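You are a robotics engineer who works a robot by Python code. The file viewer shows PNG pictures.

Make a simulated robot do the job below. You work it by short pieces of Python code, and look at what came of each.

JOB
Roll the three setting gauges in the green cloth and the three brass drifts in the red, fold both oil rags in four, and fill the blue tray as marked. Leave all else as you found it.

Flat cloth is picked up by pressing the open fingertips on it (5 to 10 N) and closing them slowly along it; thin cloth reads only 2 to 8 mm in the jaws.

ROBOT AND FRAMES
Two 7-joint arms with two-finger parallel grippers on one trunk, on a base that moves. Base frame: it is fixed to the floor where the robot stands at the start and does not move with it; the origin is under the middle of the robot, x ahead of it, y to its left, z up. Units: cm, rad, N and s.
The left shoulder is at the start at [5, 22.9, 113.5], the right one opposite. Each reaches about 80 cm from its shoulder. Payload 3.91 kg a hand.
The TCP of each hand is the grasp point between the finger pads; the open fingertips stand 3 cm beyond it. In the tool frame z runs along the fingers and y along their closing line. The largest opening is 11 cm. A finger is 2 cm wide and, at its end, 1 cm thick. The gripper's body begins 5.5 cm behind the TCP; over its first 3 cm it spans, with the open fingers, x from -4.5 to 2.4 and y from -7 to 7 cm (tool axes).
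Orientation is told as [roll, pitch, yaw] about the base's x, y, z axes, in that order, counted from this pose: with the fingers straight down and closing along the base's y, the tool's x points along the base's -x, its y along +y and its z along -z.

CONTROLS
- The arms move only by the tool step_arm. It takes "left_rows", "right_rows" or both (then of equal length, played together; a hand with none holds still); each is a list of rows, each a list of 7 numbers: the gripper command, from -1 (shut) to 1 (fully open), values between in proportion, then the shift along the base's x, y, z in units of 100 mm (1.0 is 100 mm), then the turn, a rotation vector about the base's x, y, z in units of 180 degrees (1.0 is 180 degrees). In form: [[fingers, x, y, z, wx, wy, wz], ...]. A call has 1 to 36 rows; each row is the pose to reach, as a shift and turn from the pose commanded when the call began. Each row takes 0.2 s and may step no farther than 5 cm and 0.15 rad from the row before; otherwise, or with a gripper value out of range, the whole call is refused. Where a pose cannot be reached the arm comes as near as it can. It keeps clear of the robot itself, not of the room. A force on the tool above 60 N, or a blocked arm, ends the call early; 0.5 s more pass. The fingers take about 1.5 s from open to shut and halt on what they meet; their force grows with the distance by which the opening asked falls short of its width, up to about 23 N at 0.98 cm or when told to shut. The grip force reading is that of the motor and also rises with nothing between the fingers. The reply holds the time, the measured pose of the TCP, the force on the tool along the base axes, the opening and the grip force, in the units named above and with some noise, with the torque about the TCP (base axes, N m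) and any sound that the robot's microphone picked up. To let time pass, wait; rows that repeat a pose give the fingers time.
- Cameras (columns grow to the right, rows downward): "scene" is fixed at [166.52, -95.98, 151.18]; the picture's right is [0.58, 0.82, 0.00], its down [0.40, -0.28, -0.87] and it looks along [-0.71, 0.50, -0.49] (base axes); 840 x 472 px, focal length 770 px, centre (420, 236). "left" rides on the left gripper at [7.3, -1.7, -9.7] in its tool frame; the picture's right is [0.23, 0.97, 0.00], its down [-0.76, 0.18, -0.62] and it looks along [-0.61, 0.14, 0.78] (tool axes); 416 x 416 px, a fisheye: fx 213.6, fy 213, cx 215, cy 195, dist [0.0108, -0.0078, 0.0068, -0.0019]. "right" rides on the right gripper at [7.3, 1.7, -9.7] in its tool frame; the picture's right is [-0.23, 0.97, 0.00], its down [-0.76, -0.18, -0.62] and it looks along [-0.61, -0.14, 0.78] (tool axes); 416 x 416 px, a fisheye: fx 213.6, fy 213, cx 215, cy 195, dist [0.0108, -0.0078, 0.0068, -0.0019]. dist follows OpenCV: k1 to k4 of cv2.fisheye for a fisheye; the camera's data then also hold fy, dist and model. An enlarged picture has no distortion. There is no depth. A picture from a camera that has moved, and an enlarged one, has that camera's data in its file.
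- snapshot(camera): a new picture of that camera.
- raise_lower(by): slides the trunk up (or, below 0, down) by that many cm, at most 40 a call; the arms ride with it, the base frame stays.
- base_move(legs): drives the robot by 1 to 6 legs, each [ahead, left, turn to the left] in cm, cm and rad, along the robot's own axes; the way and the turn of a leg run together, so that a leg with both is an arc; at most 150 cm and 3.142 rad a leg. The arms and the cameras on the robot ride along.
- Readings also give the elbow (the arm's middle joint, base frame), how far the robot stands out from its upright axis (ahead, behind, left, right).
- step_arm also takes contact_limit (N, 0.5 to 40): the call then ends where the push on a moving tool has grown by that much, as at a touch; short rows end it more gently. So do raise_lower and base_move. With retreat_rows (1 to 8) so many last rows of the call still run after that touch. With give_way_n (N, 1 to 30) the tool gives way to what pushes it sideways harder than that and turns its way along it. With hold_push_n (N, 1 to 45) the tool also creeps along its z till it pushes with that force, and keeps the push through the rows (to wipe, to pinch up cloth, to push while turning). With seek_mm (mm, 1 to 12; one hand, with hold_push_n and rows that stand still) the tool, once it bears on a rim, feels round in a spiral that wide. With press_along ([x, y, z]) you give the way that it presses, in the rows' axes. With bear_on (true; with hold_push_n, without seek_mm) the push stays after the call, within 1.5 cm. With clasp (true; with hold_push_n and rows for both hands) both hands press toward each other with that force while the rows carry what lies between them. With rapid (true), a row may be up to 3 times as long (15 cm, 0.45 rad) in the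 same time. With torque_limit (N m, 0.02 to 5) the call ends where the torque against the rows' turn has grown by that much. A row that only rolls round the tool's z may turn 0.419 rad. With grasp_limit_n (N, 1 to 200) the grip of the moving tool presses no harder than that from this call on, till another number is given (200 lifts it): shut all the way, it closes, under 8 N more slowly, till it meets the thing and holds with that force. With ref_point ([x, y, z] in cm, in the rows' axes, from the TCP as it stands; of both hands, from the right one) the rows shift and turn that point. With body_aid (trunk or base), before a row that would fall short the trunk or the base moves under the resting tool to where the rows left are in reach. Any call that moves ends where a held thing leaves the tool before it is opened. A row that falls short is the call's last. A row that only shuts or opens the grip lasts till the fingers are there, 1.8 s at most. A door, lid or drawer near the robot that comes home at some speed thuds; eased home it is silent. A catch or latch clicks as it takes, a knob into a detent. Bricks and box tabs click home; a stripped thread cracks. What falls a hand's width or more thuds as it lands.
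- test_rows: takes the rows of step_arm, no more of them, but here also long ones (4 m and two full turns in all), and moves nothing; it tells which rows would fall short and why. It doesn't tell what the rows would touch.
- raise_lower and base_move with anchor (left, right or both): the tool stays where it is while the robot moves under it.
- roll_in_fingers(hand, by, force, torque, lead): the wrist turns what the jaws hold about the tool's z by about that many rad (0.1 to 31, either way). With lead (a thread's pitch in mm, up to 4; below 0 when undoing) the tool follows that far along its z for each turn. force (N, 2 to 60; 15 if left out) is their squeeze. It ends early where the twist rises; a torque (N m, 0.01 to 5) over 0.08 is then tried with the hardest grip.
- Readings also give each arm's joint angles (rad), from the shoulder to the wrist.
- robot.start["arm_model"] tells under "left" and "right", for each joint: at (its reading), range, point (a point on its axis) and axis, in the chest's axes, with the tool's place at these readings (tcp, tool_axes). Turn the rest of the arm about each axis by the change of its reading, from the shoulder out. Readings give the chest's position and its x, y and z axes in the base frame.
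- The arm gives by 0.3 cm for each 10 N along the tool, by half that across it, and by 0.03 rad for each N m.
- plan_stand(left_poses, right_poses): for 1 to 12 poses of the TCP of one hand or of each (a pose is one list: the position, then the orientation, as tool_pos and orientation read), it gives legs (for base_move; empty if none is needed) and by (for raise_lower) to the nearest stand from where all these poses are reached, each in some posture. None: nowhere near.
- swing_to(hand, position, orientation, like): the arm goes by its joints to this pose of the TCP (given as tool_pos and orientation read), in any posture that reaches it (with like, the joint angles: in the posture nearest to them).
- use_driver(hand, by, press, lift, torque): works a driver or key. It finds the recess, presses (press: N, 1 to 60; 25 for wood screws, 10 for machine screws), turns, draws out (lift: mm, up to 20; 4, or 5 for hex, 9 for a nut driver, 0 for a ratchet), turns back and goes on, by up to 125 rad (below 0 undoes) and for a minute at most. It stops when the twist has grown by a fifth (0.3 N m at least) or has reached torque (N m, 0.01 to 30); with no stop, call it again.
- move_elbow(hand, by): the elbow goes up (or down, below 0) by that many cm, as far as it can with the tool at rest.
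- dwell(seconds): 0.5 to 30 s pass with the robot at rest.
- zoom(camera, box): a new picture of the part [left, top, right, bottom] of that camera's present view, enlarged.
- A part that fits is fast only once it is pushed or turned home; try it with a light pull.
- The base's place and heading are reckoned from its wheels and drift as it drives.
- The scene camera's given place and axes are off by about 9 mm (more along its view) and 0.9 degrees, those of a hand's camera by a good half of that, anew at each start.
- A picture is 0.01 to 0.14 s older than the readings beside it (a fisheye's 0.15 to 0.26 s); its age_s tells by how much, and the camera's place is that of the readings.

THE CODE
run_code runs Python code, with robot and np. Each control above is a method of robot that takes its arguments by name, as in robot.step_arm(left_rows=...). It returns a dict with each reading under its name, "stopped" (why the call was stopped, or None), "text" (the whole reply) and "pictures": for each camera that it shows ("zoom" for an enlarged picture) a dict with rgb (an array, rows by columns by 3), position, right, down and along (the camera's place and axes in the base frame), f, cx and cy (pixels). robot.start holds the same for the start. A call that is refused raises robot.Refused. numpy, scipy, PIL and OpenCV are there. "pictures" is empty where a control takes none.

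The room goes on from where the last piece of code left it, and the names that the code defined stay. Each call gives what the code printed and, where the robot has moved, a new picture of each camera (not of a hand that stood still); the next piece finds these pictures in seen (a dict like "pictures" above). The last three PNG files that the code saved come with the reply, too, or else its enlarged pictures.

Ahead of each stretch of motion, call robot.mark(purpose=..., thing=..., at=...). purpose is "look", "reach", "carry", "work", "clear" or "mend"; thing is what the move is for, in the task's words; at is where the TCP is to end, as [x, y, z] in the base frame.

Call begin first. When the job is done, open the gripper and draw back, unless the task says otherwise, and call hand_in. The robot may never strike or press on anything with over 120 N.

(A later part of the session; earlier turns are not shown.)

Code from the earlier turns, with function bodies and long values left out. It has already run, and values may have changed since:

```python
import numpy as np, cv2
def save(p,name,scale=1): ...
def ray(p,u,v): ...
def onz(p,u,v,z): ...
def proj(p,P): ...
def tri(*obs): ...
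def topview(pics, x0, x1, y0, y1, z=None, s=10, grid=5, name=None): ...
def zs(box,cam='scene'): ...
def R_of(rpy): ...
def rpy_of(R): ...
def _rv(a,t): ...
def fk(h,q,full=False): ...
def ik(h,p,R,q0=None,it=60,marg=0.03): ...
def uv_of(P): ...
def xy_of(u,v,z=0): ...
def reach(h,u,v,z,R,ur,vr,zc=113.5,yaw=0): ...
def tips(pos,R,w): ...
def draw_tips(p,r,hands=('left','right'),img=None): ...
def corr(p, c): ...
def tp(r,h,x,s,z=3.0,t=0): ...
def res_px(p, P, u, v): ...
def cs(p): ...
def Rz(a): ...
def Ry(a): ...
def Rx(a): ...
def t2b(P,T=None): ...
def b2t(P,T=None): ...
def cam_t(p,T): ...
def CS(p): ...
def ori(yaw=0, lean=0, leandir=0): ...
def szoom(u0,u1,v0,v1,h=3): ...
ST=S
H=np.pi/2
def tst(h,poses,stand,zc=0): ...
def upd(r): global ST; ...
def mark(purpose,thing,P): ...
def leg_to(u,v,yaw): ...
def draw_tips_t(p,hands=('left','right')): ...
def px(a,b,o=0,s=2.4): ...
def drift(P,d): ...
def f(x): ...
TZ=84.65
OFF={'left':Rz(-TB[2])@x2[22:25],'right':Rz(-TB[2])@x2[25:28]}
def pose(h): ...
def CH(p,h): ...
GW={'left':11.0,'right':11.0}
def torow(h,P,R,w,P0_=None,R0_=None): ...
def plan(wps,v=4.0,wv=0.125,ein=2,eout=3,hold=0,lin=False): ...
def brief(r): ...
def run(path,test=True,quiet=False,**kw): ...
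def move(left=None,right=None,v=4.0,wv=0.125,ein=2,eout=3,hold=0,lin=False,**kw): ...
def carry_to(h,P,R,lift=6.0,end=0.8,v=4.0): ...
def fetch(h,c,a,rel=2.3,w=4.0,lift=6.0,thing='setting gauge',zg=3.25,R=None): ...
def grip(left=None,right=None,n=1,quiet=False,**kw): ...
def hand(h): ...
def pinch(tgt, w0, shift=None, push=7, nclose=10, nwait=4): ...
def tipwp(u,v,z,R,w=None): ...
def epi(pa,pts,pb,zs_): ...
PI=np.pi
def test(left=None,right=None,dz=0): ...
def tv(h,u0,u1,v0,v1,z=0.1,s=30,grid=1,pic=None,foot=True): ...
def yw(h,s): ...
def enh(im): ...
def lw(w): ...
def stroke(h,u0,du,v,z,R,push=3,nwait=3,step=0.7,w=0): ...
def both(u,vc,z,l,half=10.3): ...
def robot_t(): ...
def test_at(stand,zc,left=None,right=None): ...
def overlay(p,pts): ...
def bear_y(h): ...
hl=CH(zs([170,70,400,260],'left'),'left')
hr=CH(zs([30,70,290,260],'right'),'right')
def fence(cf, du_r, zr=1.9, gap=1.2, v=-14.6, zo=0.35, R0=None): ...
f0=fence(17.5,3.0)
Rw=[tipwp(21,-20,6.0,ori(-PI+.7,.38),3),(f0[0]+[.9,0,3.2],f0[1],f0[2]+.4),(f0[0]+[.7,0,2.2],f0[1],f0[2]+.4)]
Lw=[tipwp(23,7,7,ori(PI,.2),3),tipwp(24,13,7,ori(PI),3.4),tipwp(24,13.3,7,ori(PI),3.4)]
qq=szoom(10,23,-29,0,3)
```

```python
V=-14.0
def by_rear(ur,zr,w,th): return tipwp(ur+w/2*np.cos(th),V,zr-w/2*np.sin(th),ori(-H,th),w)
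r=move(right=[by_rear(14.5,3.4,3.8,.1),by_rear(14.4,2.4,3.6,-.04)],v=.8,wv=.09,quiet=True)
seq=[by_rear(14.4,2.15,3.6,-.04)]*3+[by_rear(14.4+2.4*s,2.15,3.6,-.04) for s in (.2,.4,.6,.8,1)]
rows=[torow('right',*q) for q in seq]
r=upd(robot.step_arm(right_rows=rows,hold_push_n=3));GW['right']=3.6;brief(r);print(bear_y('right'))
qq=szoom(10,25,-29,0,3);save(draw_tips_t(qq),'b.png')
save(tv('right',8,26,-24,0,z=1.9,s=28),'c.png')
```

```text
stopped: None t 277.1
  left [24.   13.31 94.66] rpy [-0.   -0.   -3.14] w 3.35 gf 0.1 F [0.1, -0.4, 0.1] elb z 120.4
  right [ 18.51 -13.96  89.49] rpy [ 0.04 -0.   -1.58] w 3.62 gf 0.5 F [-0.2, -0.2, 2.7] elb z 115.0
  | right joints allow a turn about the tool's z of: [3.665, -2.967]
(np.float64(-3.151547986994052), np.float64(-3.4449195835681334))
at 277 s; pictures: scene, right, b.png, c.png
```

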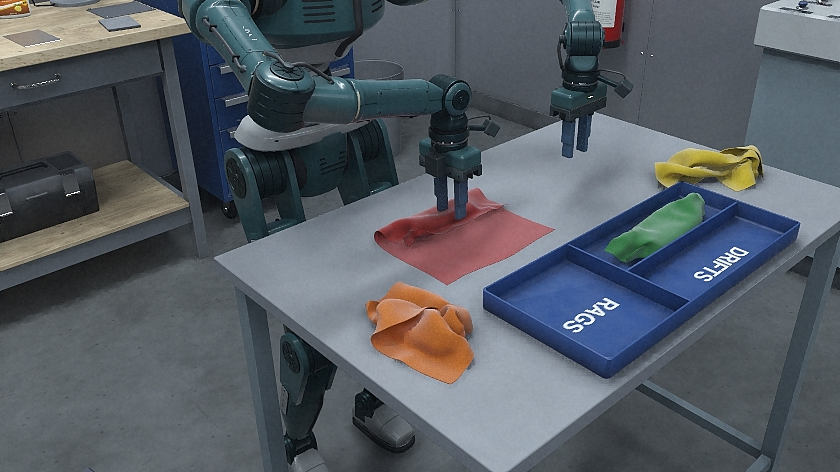

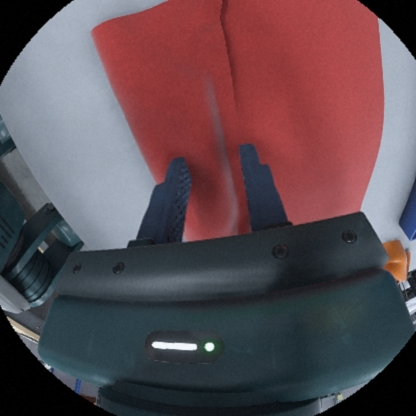

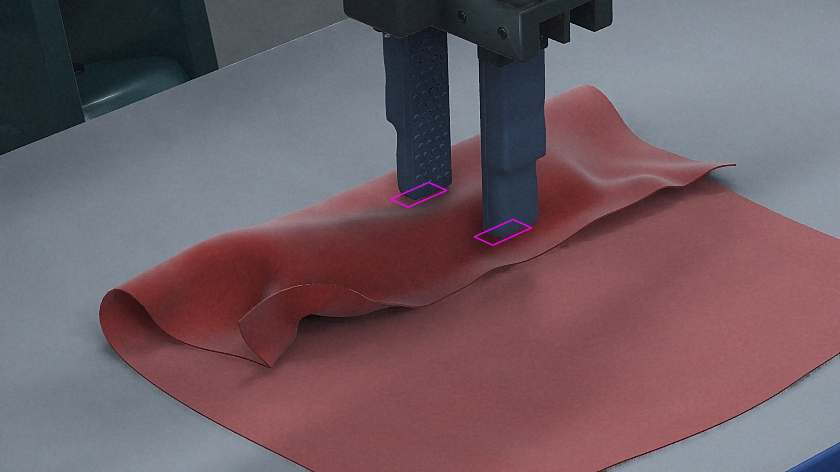

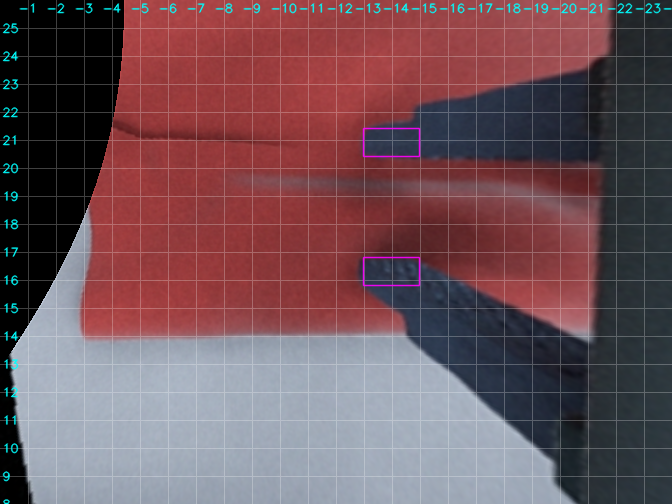

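```python
e0=onz(qq,500,266,TZ+.3);print('edge before',e0,onz(qq,600,219,TZ+.3))
P,R=pose('right');rows=[torow('right',P+np.array([2.5*s,0,0]),R,3.6) for s in (.2,.4,.6,.8,1,1)]
r=upd(robot.step_arm(right_rows=rows,hold_push_n=3));brief(r)
qq=szoom(10,25,-29,0,3);save(qq,'b.png');
save(enh(tv('right',8,28,-24,0,z=1.,s=28)),'c.png')
```

```text
edge before [ 20.65 -13.81  84.95] [20.6  -8.4  84.95]
stopped: None t 278.8
  left [24.   13.32 94.67] rpy [-0.   -0.   -3.14] w 3.35 gf 0.1 F [0.2, -0.5, 0.1] elb z 120.4
  right [ 20.98 -13.98  89.49] rpy [ 0.04  0.   -1.58] w 3.62 gf 0.3 F [0.0, -0.2, 1.1] elb z 115.17
  | right joints allow a turn about the tool's z of: [3.665, -2.793]
at 279 s; pictures: scene, right, b.png, c.png
```

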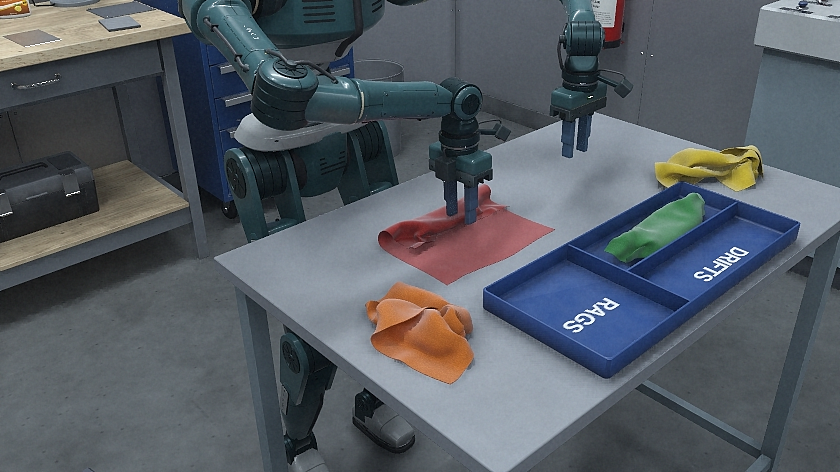

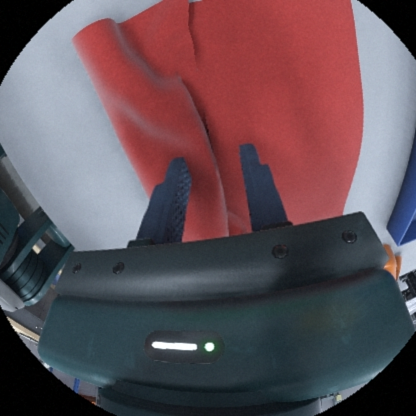

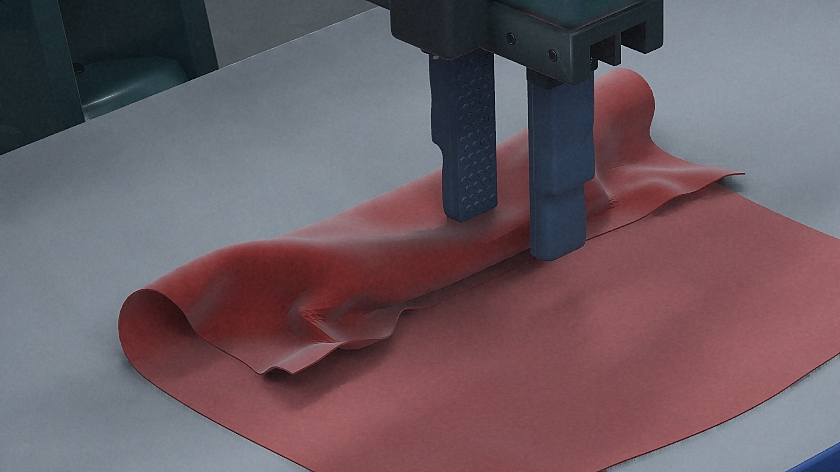

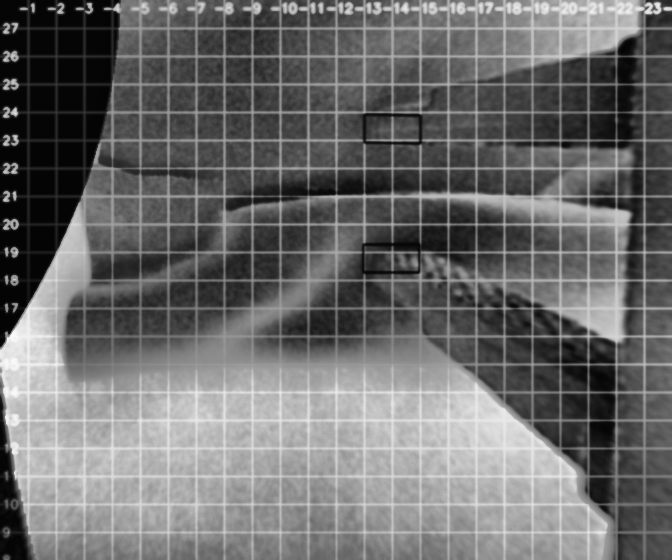

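```python
import inspect
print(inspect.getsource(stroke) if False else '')
print(pose('right'), pose('left'))
pr=hand('right')
save(enh(pr['rgb']),'r.png',2)
z=szoom(8,40,-34,4,3)
save(enh(z['rgb']),'z.png',1)
```

```text
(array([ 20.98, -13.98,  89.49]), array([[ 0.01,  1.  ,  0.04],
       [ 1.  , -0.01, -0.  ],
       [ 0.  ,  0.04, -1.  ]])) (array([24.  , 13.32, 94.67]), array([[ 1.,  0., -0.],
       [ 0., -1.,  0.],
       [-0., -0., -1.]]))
at 279 s; pictures: r.png, z.png
```

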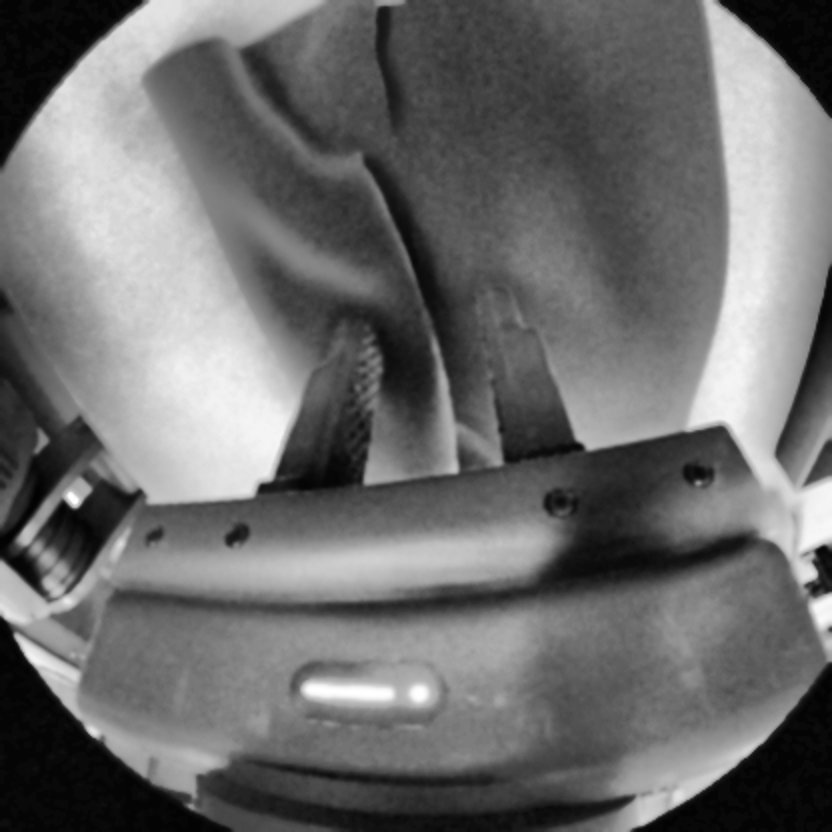

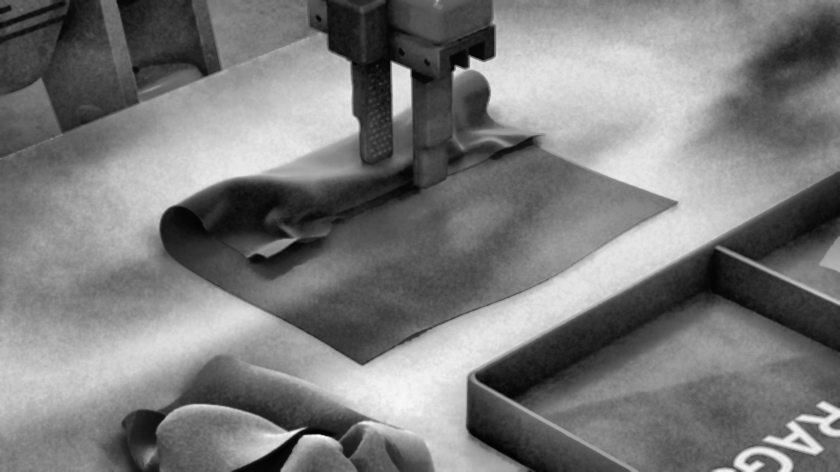

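```python
save(z['rgb'],'z.png',1.5)
save(pr['rgb'],'r.png',2)
print(ST.keys())
print(OFF)
```

```text
dict_keys(['stopped', 'text', 'time_s', 'left_tool_pos', 'left_orientation', 'left_wrist_force', 'left_ft_torque', 'left_grip_width', 'left_finger_force', 'left_joint angles', 'left_elbow', 'right_tool_pos', 'right_orientation', 'right_wrist_force', 'right_ft_torque', 'right_grip_width', 'right_finger_force', 'right_joint angles', 'right_elbow', 'trunk travel left (down, up)', 'robot x, y, heading', 'stands out', 'chest position', 'chest axes', 'pictures', 'arm_model', "left joints allow a turn about the tool's z of", "right joints allow a turn about the tool's z of", 'left_mean force', 'right_mean force', 'stopped in row 5 (right hand)', 'stopped in row 6 (right hand)'])
{'left': array([-0.05, -0.32, -0.  ]), 'right': array([-0.97,  0.51, -0.46])}
at 279 s; pictures: z.png, r.png
```

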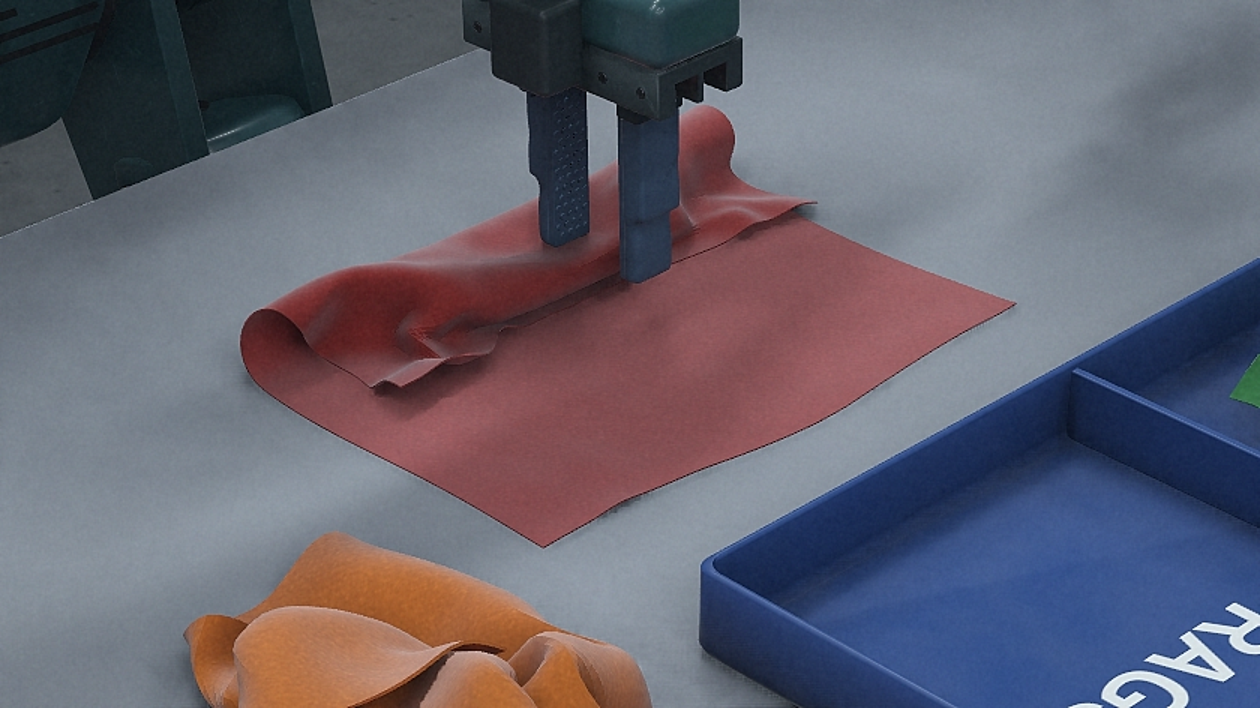

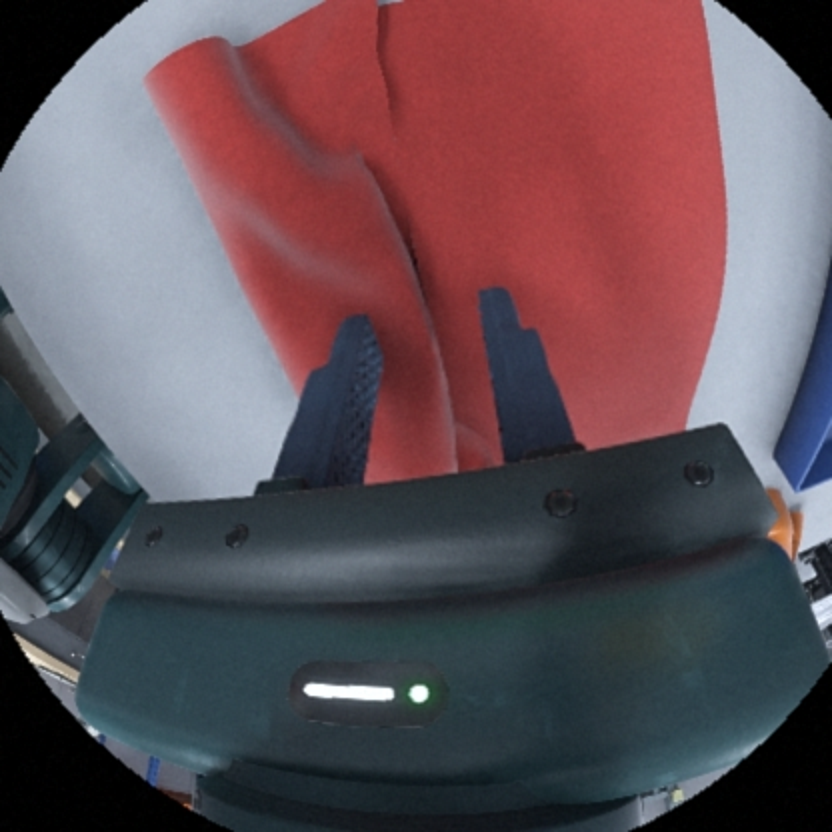

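```python
Rr=ori(-H,-0.04);P,R=pose('right');tp=P+3*R[:,2];print(tp-[0,0,TZ])
mark('work','red cloth roll with the three brass drifts',P+[2.4,0,0])
r=stroke('right',tp[0],2.4,V,tp[2]-TZ,Rr,push=3,nwait=1,step=0.6,w=3.6)
save(tv('right',10,36,-30,0,z=1.0,s=28),'t.png')
save(szoom(8,40,-34,4,3)['rgb'],'z.png',1.5)
```

```text
[ 21.1  -13.98   1.84]
stopped: None t 280.3
  left [24.01 13.32 94.65] rpy [-0.   -0.   -3.14] w 3.35 gf 0.0 F [0.0, -0.5, 0.0] elb z 120.4
  right [ 23.43 -14.01  89.6 ] rpy [ 0.03 -0.   -1.57] w 3.62 gf 0.6 F [0.0, -0.4, 2.4] elb z 115.39
  | right joints allow a turn about the tool's z of: [3.84, -2.793]
[-0.05, 0.13, 0.0]
at 280 s; pictures: scene, right, t.png, z.png
```

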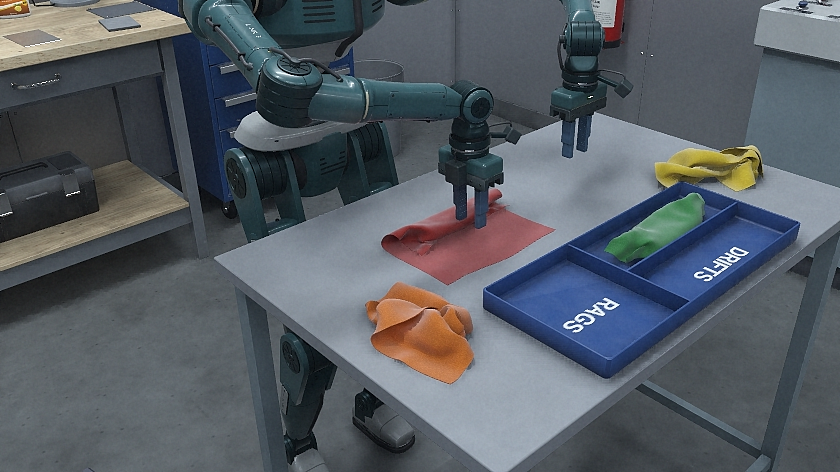

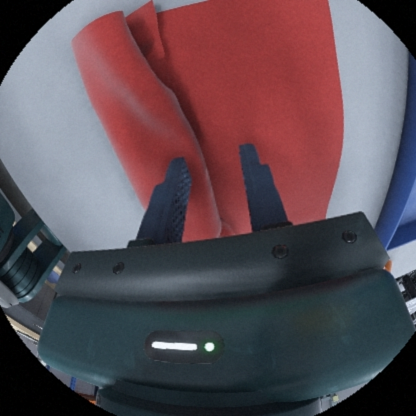

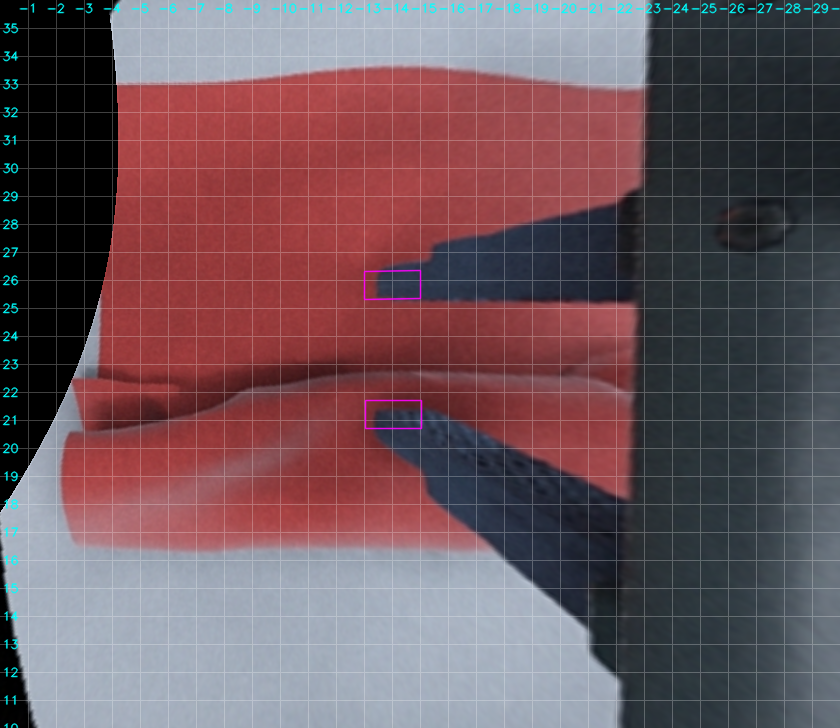

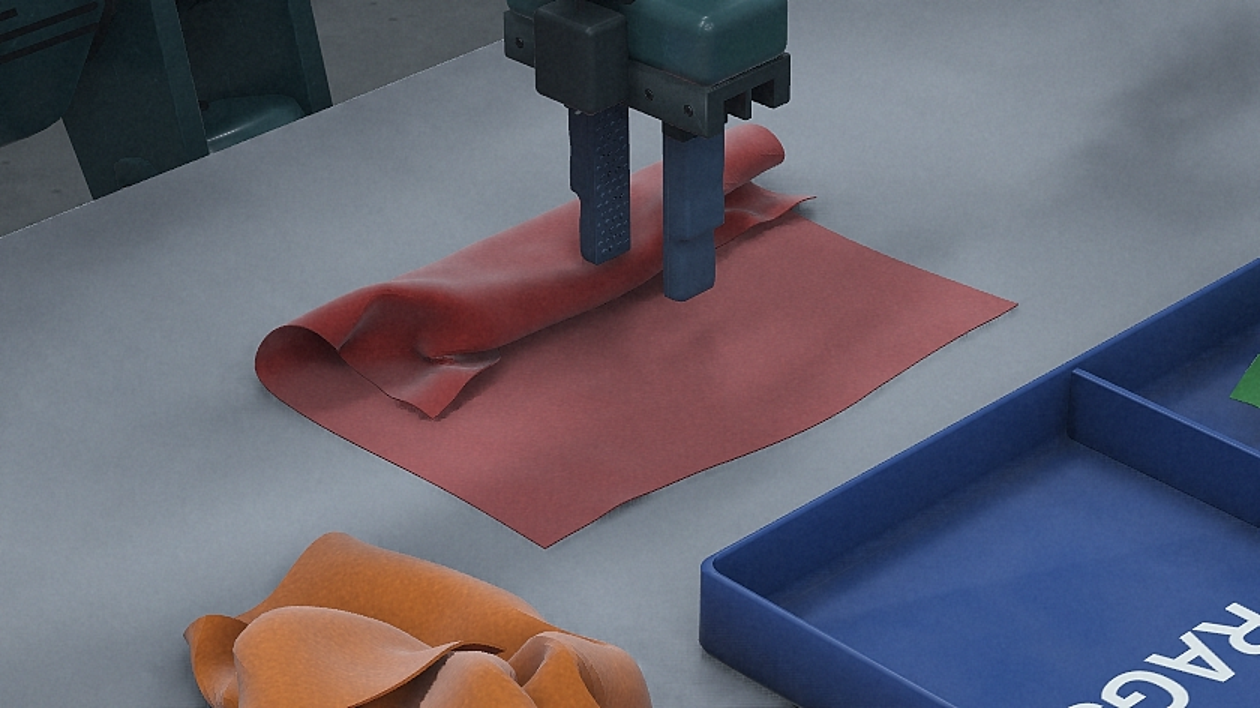

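```python
Rr=ori(-H);V=-14.6
mark('work','red cloth roll with the three brass drifts',tipwp(25.4,V,2,Rr)[0])
r=move(right=[tipwp(22.8,-14.2,3.6,Rr,2.6),tipwp(19.3,V,3.9,Rr,0),tipwp(17.8,V,2.5,Rr,0)],v=2.0,quiet=True)
r=stroke('right',17.8,7.6,V,2.4,Rr,push=3,nwait=3,step=0.8)
save(tv('right',10,36,-30,0,z=1.0,s=28),'t.png')
save(szoom(8,40,-34,4,3)['rgb'],'z.png',1.5)
```

```text
stopped: None t 285.1
  left [24.02 13.32 94.66] rpy [-0.   -0.   -3.14] w 3.35 gf 0.0 F [0.0, -0.5, 0.0] elb z 120.4
  right [ 25.42 -14.61  89.34] rpy [-0.01  0.   -1.57] w 0.0 gf 18.2 F [0.4, 0.0, -0.4] elb z 115.3
  | right joints allow a turn about the tool's z of: [3.84, -2.618]
[0.01, 0.06, -0.02]
at 285 s; pictures: scene, right, t.png, z.png
```

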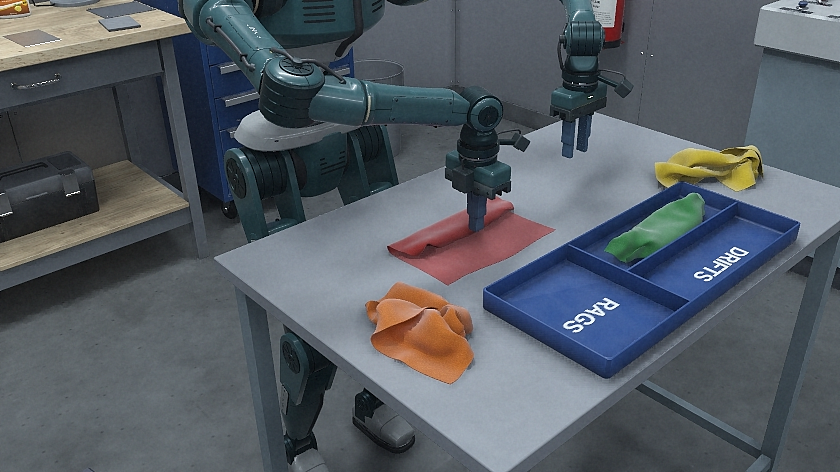

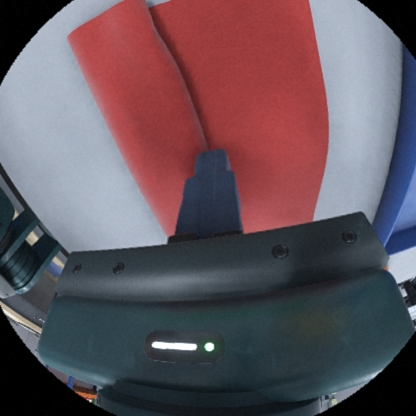

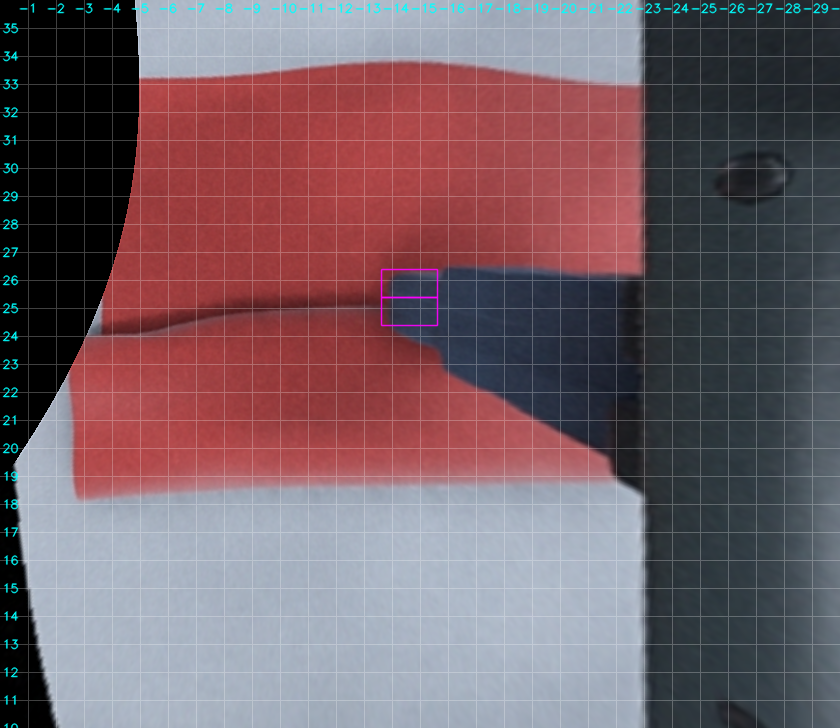

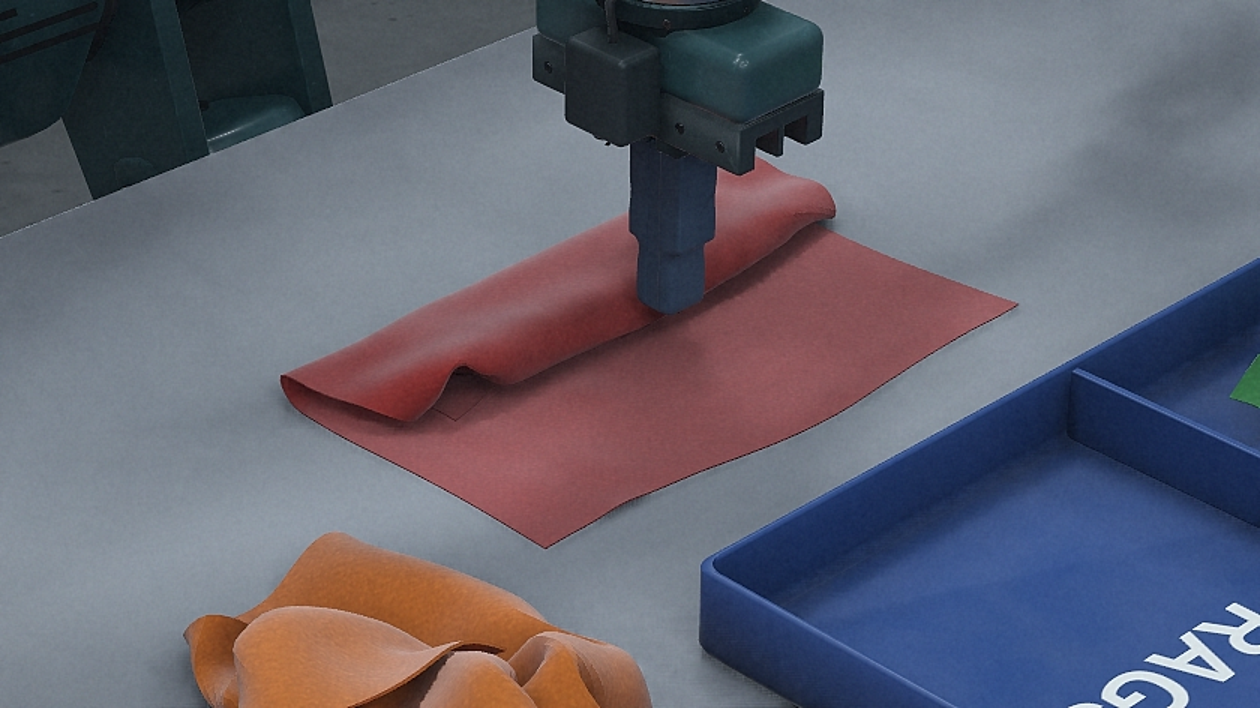

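```python
def roll_stroke(u0,du=7.6,z=2.15,push=3.5,nwait=4):
    P,R=pose('right');t=P+3*R[:,2]
    mark('work','red cloth roll with the three brass drifts',tipwp(u0+du,V,2,Rr)[0])
    move(right=[tipwp(t[0]-0.2,V,3.5,Rr,0),tipwp(u0+1.2,V,3.8,Rr,0),tipwp(u0,V,z+0.1,Rr,0)],v=2.0,quiet=True)
    r=stroke('right',u0,du,V,z,Rr,push=push,nwait=nwait,step=0.8)
    save(tv('right',14,40,-30,0,z=1.0,s=28),'t.png')
    save(szoom(8,40,-34,4,3)['rgb'],'z.png',1.5)
roll_stroke(20.1)
```

```text
stopped: None t 290.2
  left [23.98 13.32 94.67] rpy [-0.    0.   -3.14] w 3.35 gf 0.1 F [0.1, -0.3, -0.2] elb z 120.4
  right [ 27.71 -14.64  89.52] rpy [ 0.    0.   -1.57] w 0.0 gf 18.3 F [0.0, 0.7, 4.0] elb z 115.5
  | right joints allow a turn about the tool's z of: [3.491, -2.443]
[-0.1, 0.08, -0.01]
at 290 s; pictures: scene, right, t.png, z.png
```

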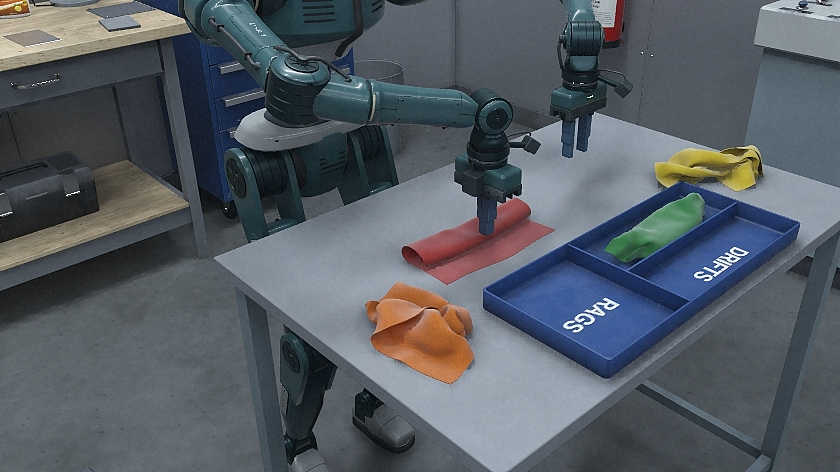

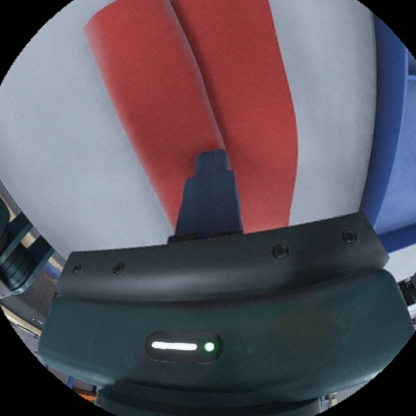

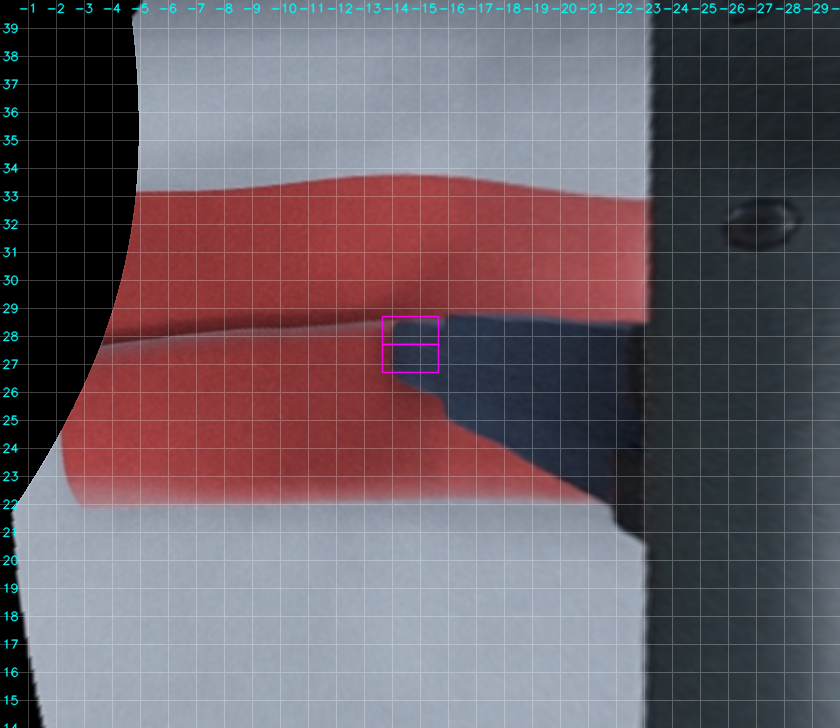

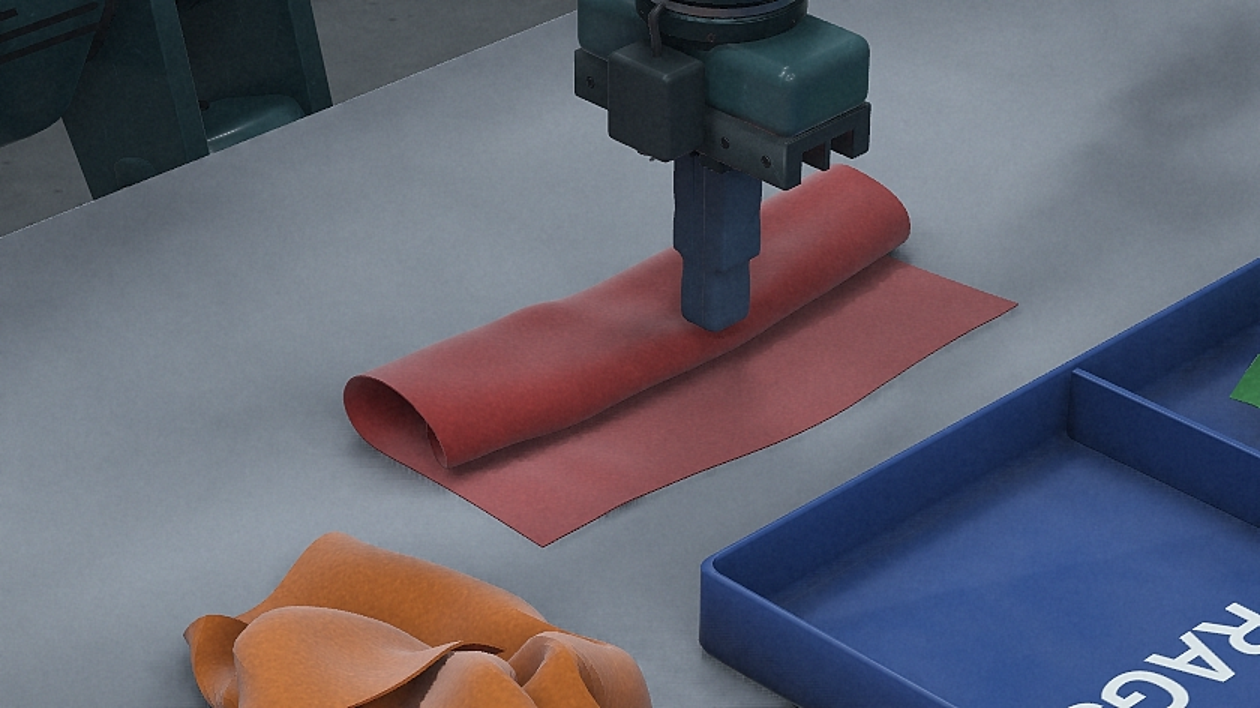

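```python
roll_stroke(23.4,du=7.8)
```

```text
stopped: None t 295.1
  left [23.99 13.32 94.66] rpy [-0.   -0.   -3.14] w 3.35 gf 0.1 F [0.0, -0.1, -0.1] elb z 120.4
  right [ 31.25 -14.55  89.53] rpy [-0.01 -0.   -1.57] w 0.0 gf 17.8 F [0.1, 0.5, 2.2] elb z 115.71
  | right joints allow a turn about the tool's z of: [3.665, -2.443]
[-0.05, 0.07, -0.02]
at 295 s; pictures: scene, right, t.png, z.png
```

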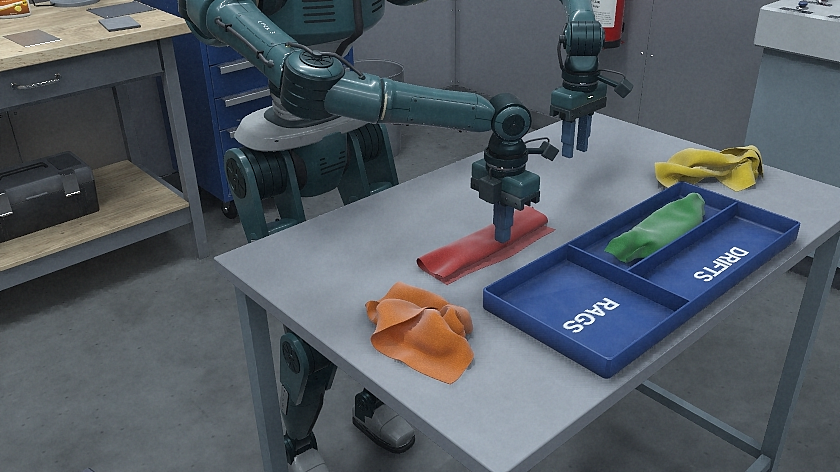

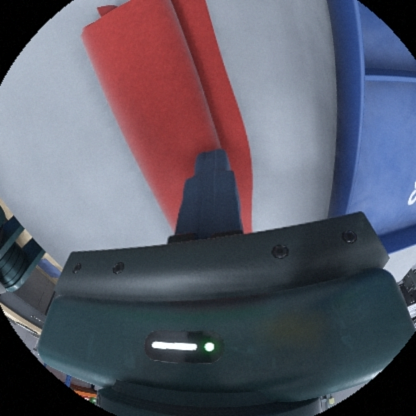

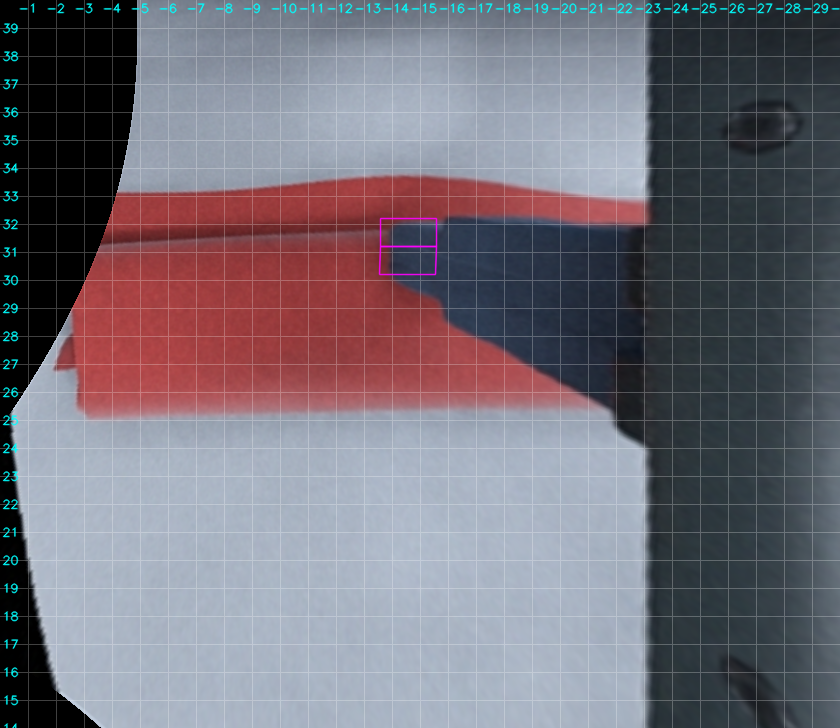

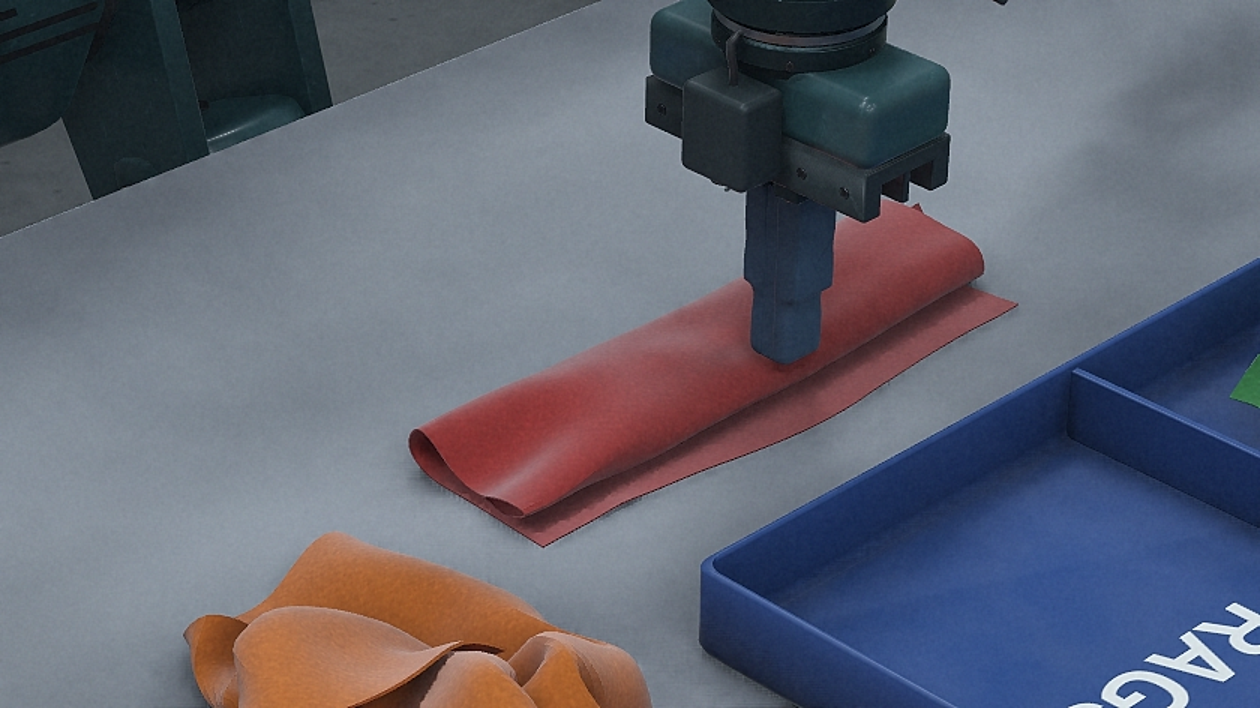

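```python
roll_stroke(26.6,du=7.9)
```

```text
stopped: None t 300.1
  left [23.97 13.32 94.67] rpy [-0.    0.   -3.14] w 3.35 gf 0.0 F [0.1, -0.2, -0.1] elb z 120.4
  right [ 34.48 -14.58  89.67] rpy [-0.    0.   -1.57] w 0.0 gf 17.8 F [-1.2, 0.3, 3.5] elb z 115.89
  | right joints allow a turn about the tool's z of: [3.665, -2.269]
[-0.06, 0.09, -0.01]
at 300 s; pictures: scene, right, t.png, z.png
```

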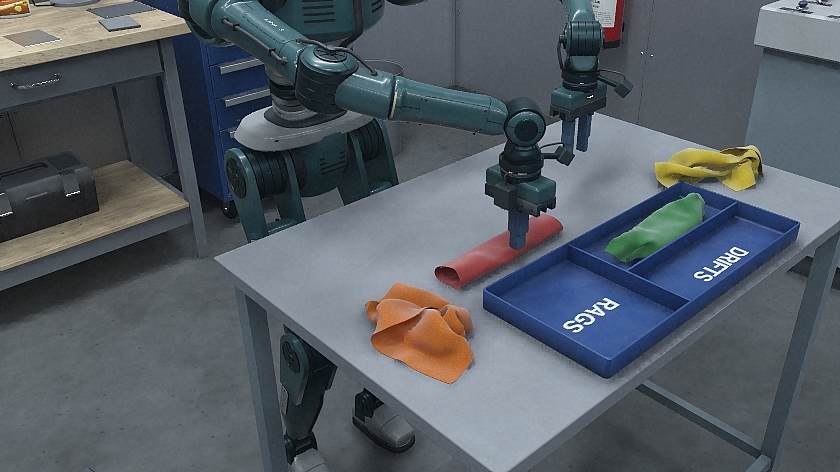

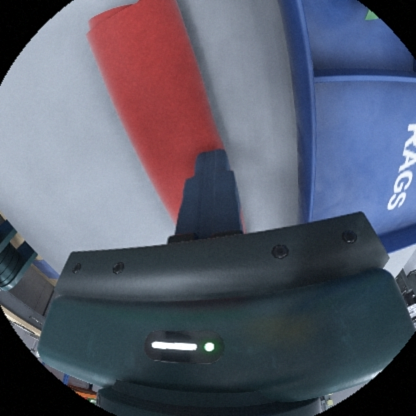

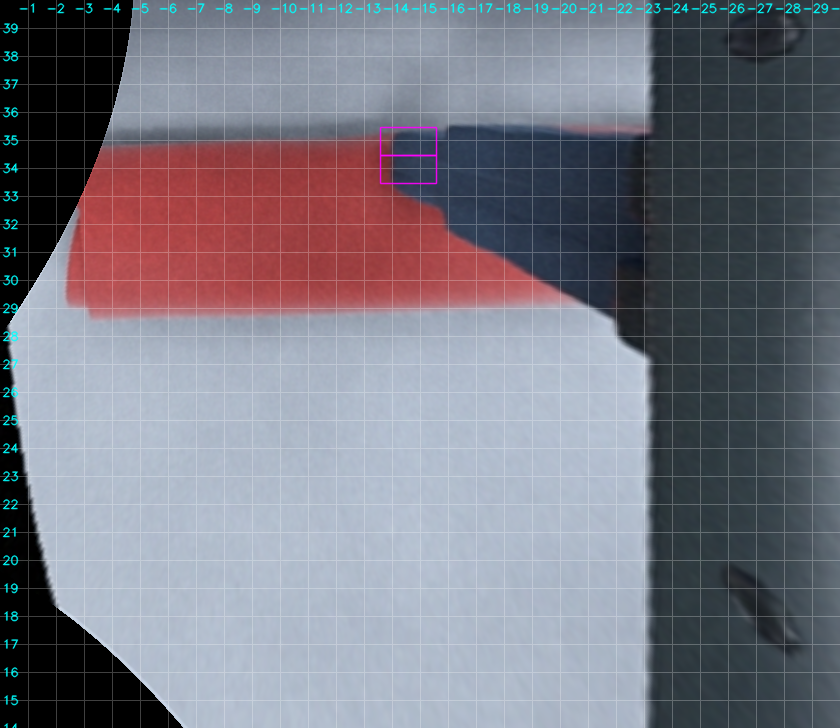

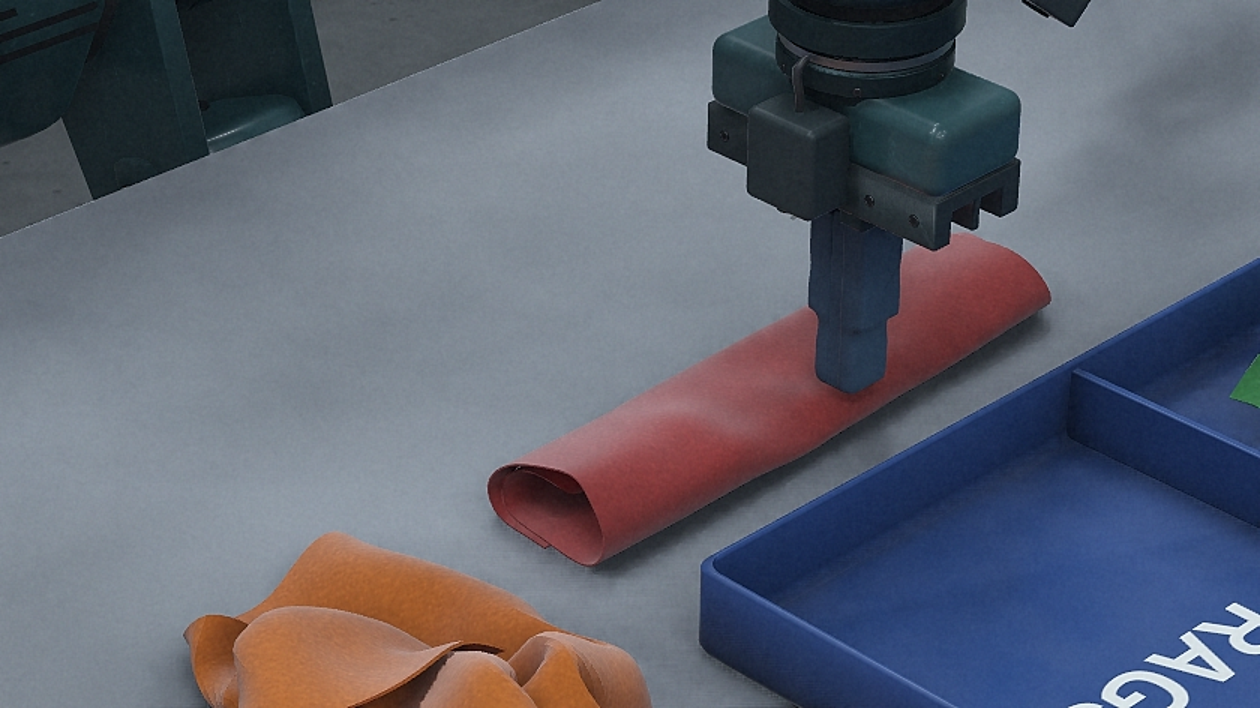

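```python
print(robot_t(),ST['chest position'],ST['trunk travel left (down, up)'],ST['stands out'])
def short(t):
    return 'OK' if 'every row is in reach' in t else t[:260].replace('\n',' ')
for stand,zc,l in [((-19.65,-14.4,0),124.4,0),((-15,5,0),124.4,-0.45),((-15,5,0),118,-0.3),((-15,5,0),113,-0.3),((-15,5,0),113,-0.45),((-15,0,0),113,-0.45),((-15,0,0),118,-0.45),((-15,-3,0),113,-0.45),((-15,-3,0),118,-0.6),((-15,-3,0),124.4,-0.6)]:
    a=both(58,8,1.3,l);b=both(32.1,-15.1,0.4,0);c=both(56,8,9,l)
    try:
        t1=short(test_at(stand,zc,[c[0],a[0]],[c[1],a[1]]))
    except Exception as e: t1=str(e)
    try:
        t2=short(test_at(stand,zc,[b[0]],[b[1]]))
    except Exception as e: t2=str(e)
    print(stand,zc,l,'\n   place:',t1,'\n   pick:',t2)
```

```text
[-19.65 -14.42  -0.01] [31.52, -24.32, 124.28] [-46.2, 4.1] [60.0, 30.0, 55.0, 30.0]
(-19.65, -14.4, 0) 124.4 0 
   place: left hand would fall short: row 9, 10, 11, 12, 13, 14, 15, 16, 17, 18 (row 9: the arm is stretched; short by 2.1 cm and 0.105 rad; no clear posture reaches the last pose from here; it does with the base 20.0 cm ahead and 0.0 to the left; with body_aid the robo 
   pick: OK
(-15, 5, 0) 124.4 -0.45 
   place: left hand would fall short: row 17, 18 (row 17: the arm is stretched; short by 1.5 cm and 0.0 rad; the last pose is in reach with the trunk moved by -5.0 cm; with body_aid the robot looks for a place from which the rows are in reach) right hand would fall shor 
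   pick: OK
(-15, 5, 0) 118 -0.3 
   place: left hand would fall short: row 16, 17, 18 (row 16: the arm is stretched; short by 3.6 cm and 0.0 rad; no clear posture reaches the last pose from here; it does with the base 10.0 cm ahead and 0.0 to the left; it does with the tool turned by [0.052, -0.524, 0. 
   pick: OK
(-15, 5, 0) 113 -0.3 
   place: left hand would fall short: row 16, 17, 18 (row 16: the arm is stretched; short by 3.0 cm and 0.0 rad; no clear posture reaches the last pose from here; it does with the base 10.0 cm ahead and 0.0 to the left; it does with the tool turned by [0.052, -0.524, 0. 
   pick: OK
(-15, 5, 0) 113 -0.45 
   place: right hand would fall short: row 17, 18 (row 17: joint 4 at its end (1 is at the shoulder); short by 1.7 cm and 0.0 rad; no clear posture reaches the last pose from here; it does with the base 10.0 cm ahead and 0.0 to the left; it does with the tool turned by  
   pick: OK
(-15, 0, 0) 113 -0.45 
   place: right hand would fall short: row 15, 16, 17, 18 (row 15: joint 4 at its end (1 is at the shoulder); short by 0.8 cm and 0.0 rad; no clear posture reaches the last pose from here; it does with the base 10.0 cm ahead and 0.0 to the left; with body_aid the robot  
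   pick: OK
(-15, 0, 0) 118 -0.45 
   place: right hand would fall short: row 15, 16, 17, 18 (row 15: joint 4 at its end (1 is at the shoulder); short by 1.1 cm and 0.017 rad; no clear posture reaches the last pose from here; it does with the base 10.0 cm ahead and 0.0 to the left; with body_aid the robo 
   pick: OK
(-15, -3, 0) 113 -0.45 
   place: right hand would fall short: row 13, 14, 15, 16, 17, 18 (row 13: the arm is stretched; short by 0.9 cm and 0.017 rad; no clear posture reaches the last pose from here; it does with the base 10.0 cm ahead and 0.0 to the left; with body_aid the robot looks for a 
   pick: OK
(-15, -3, 0) 118 -0.6 
   place: right hand would fall short: row 16, 17, 18 (row 16: the arm is stretched; short by 1.1 cm and 0.0 rad; no clear posture reaches the last pose from here; it does with the base 10.0 cm ahead and 0.0 to the left; with body_aid the robot looks for a place from wh 
   pick: OK
(-15, -3, 0) 124.4 -0.6 
   place: right hand would fall short: row 15, 16, 17, 18 (row 15: joint 4 at its end (1 is at the shoulder); short by 0.4 cm and 0.0 rad; no clear posture reaches the last pose from here; it does with the base 10.0 cm ahead and 0.0 to the left; with body_aid the robot  
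   pick: OK
at 300 s; pictures: scene
```

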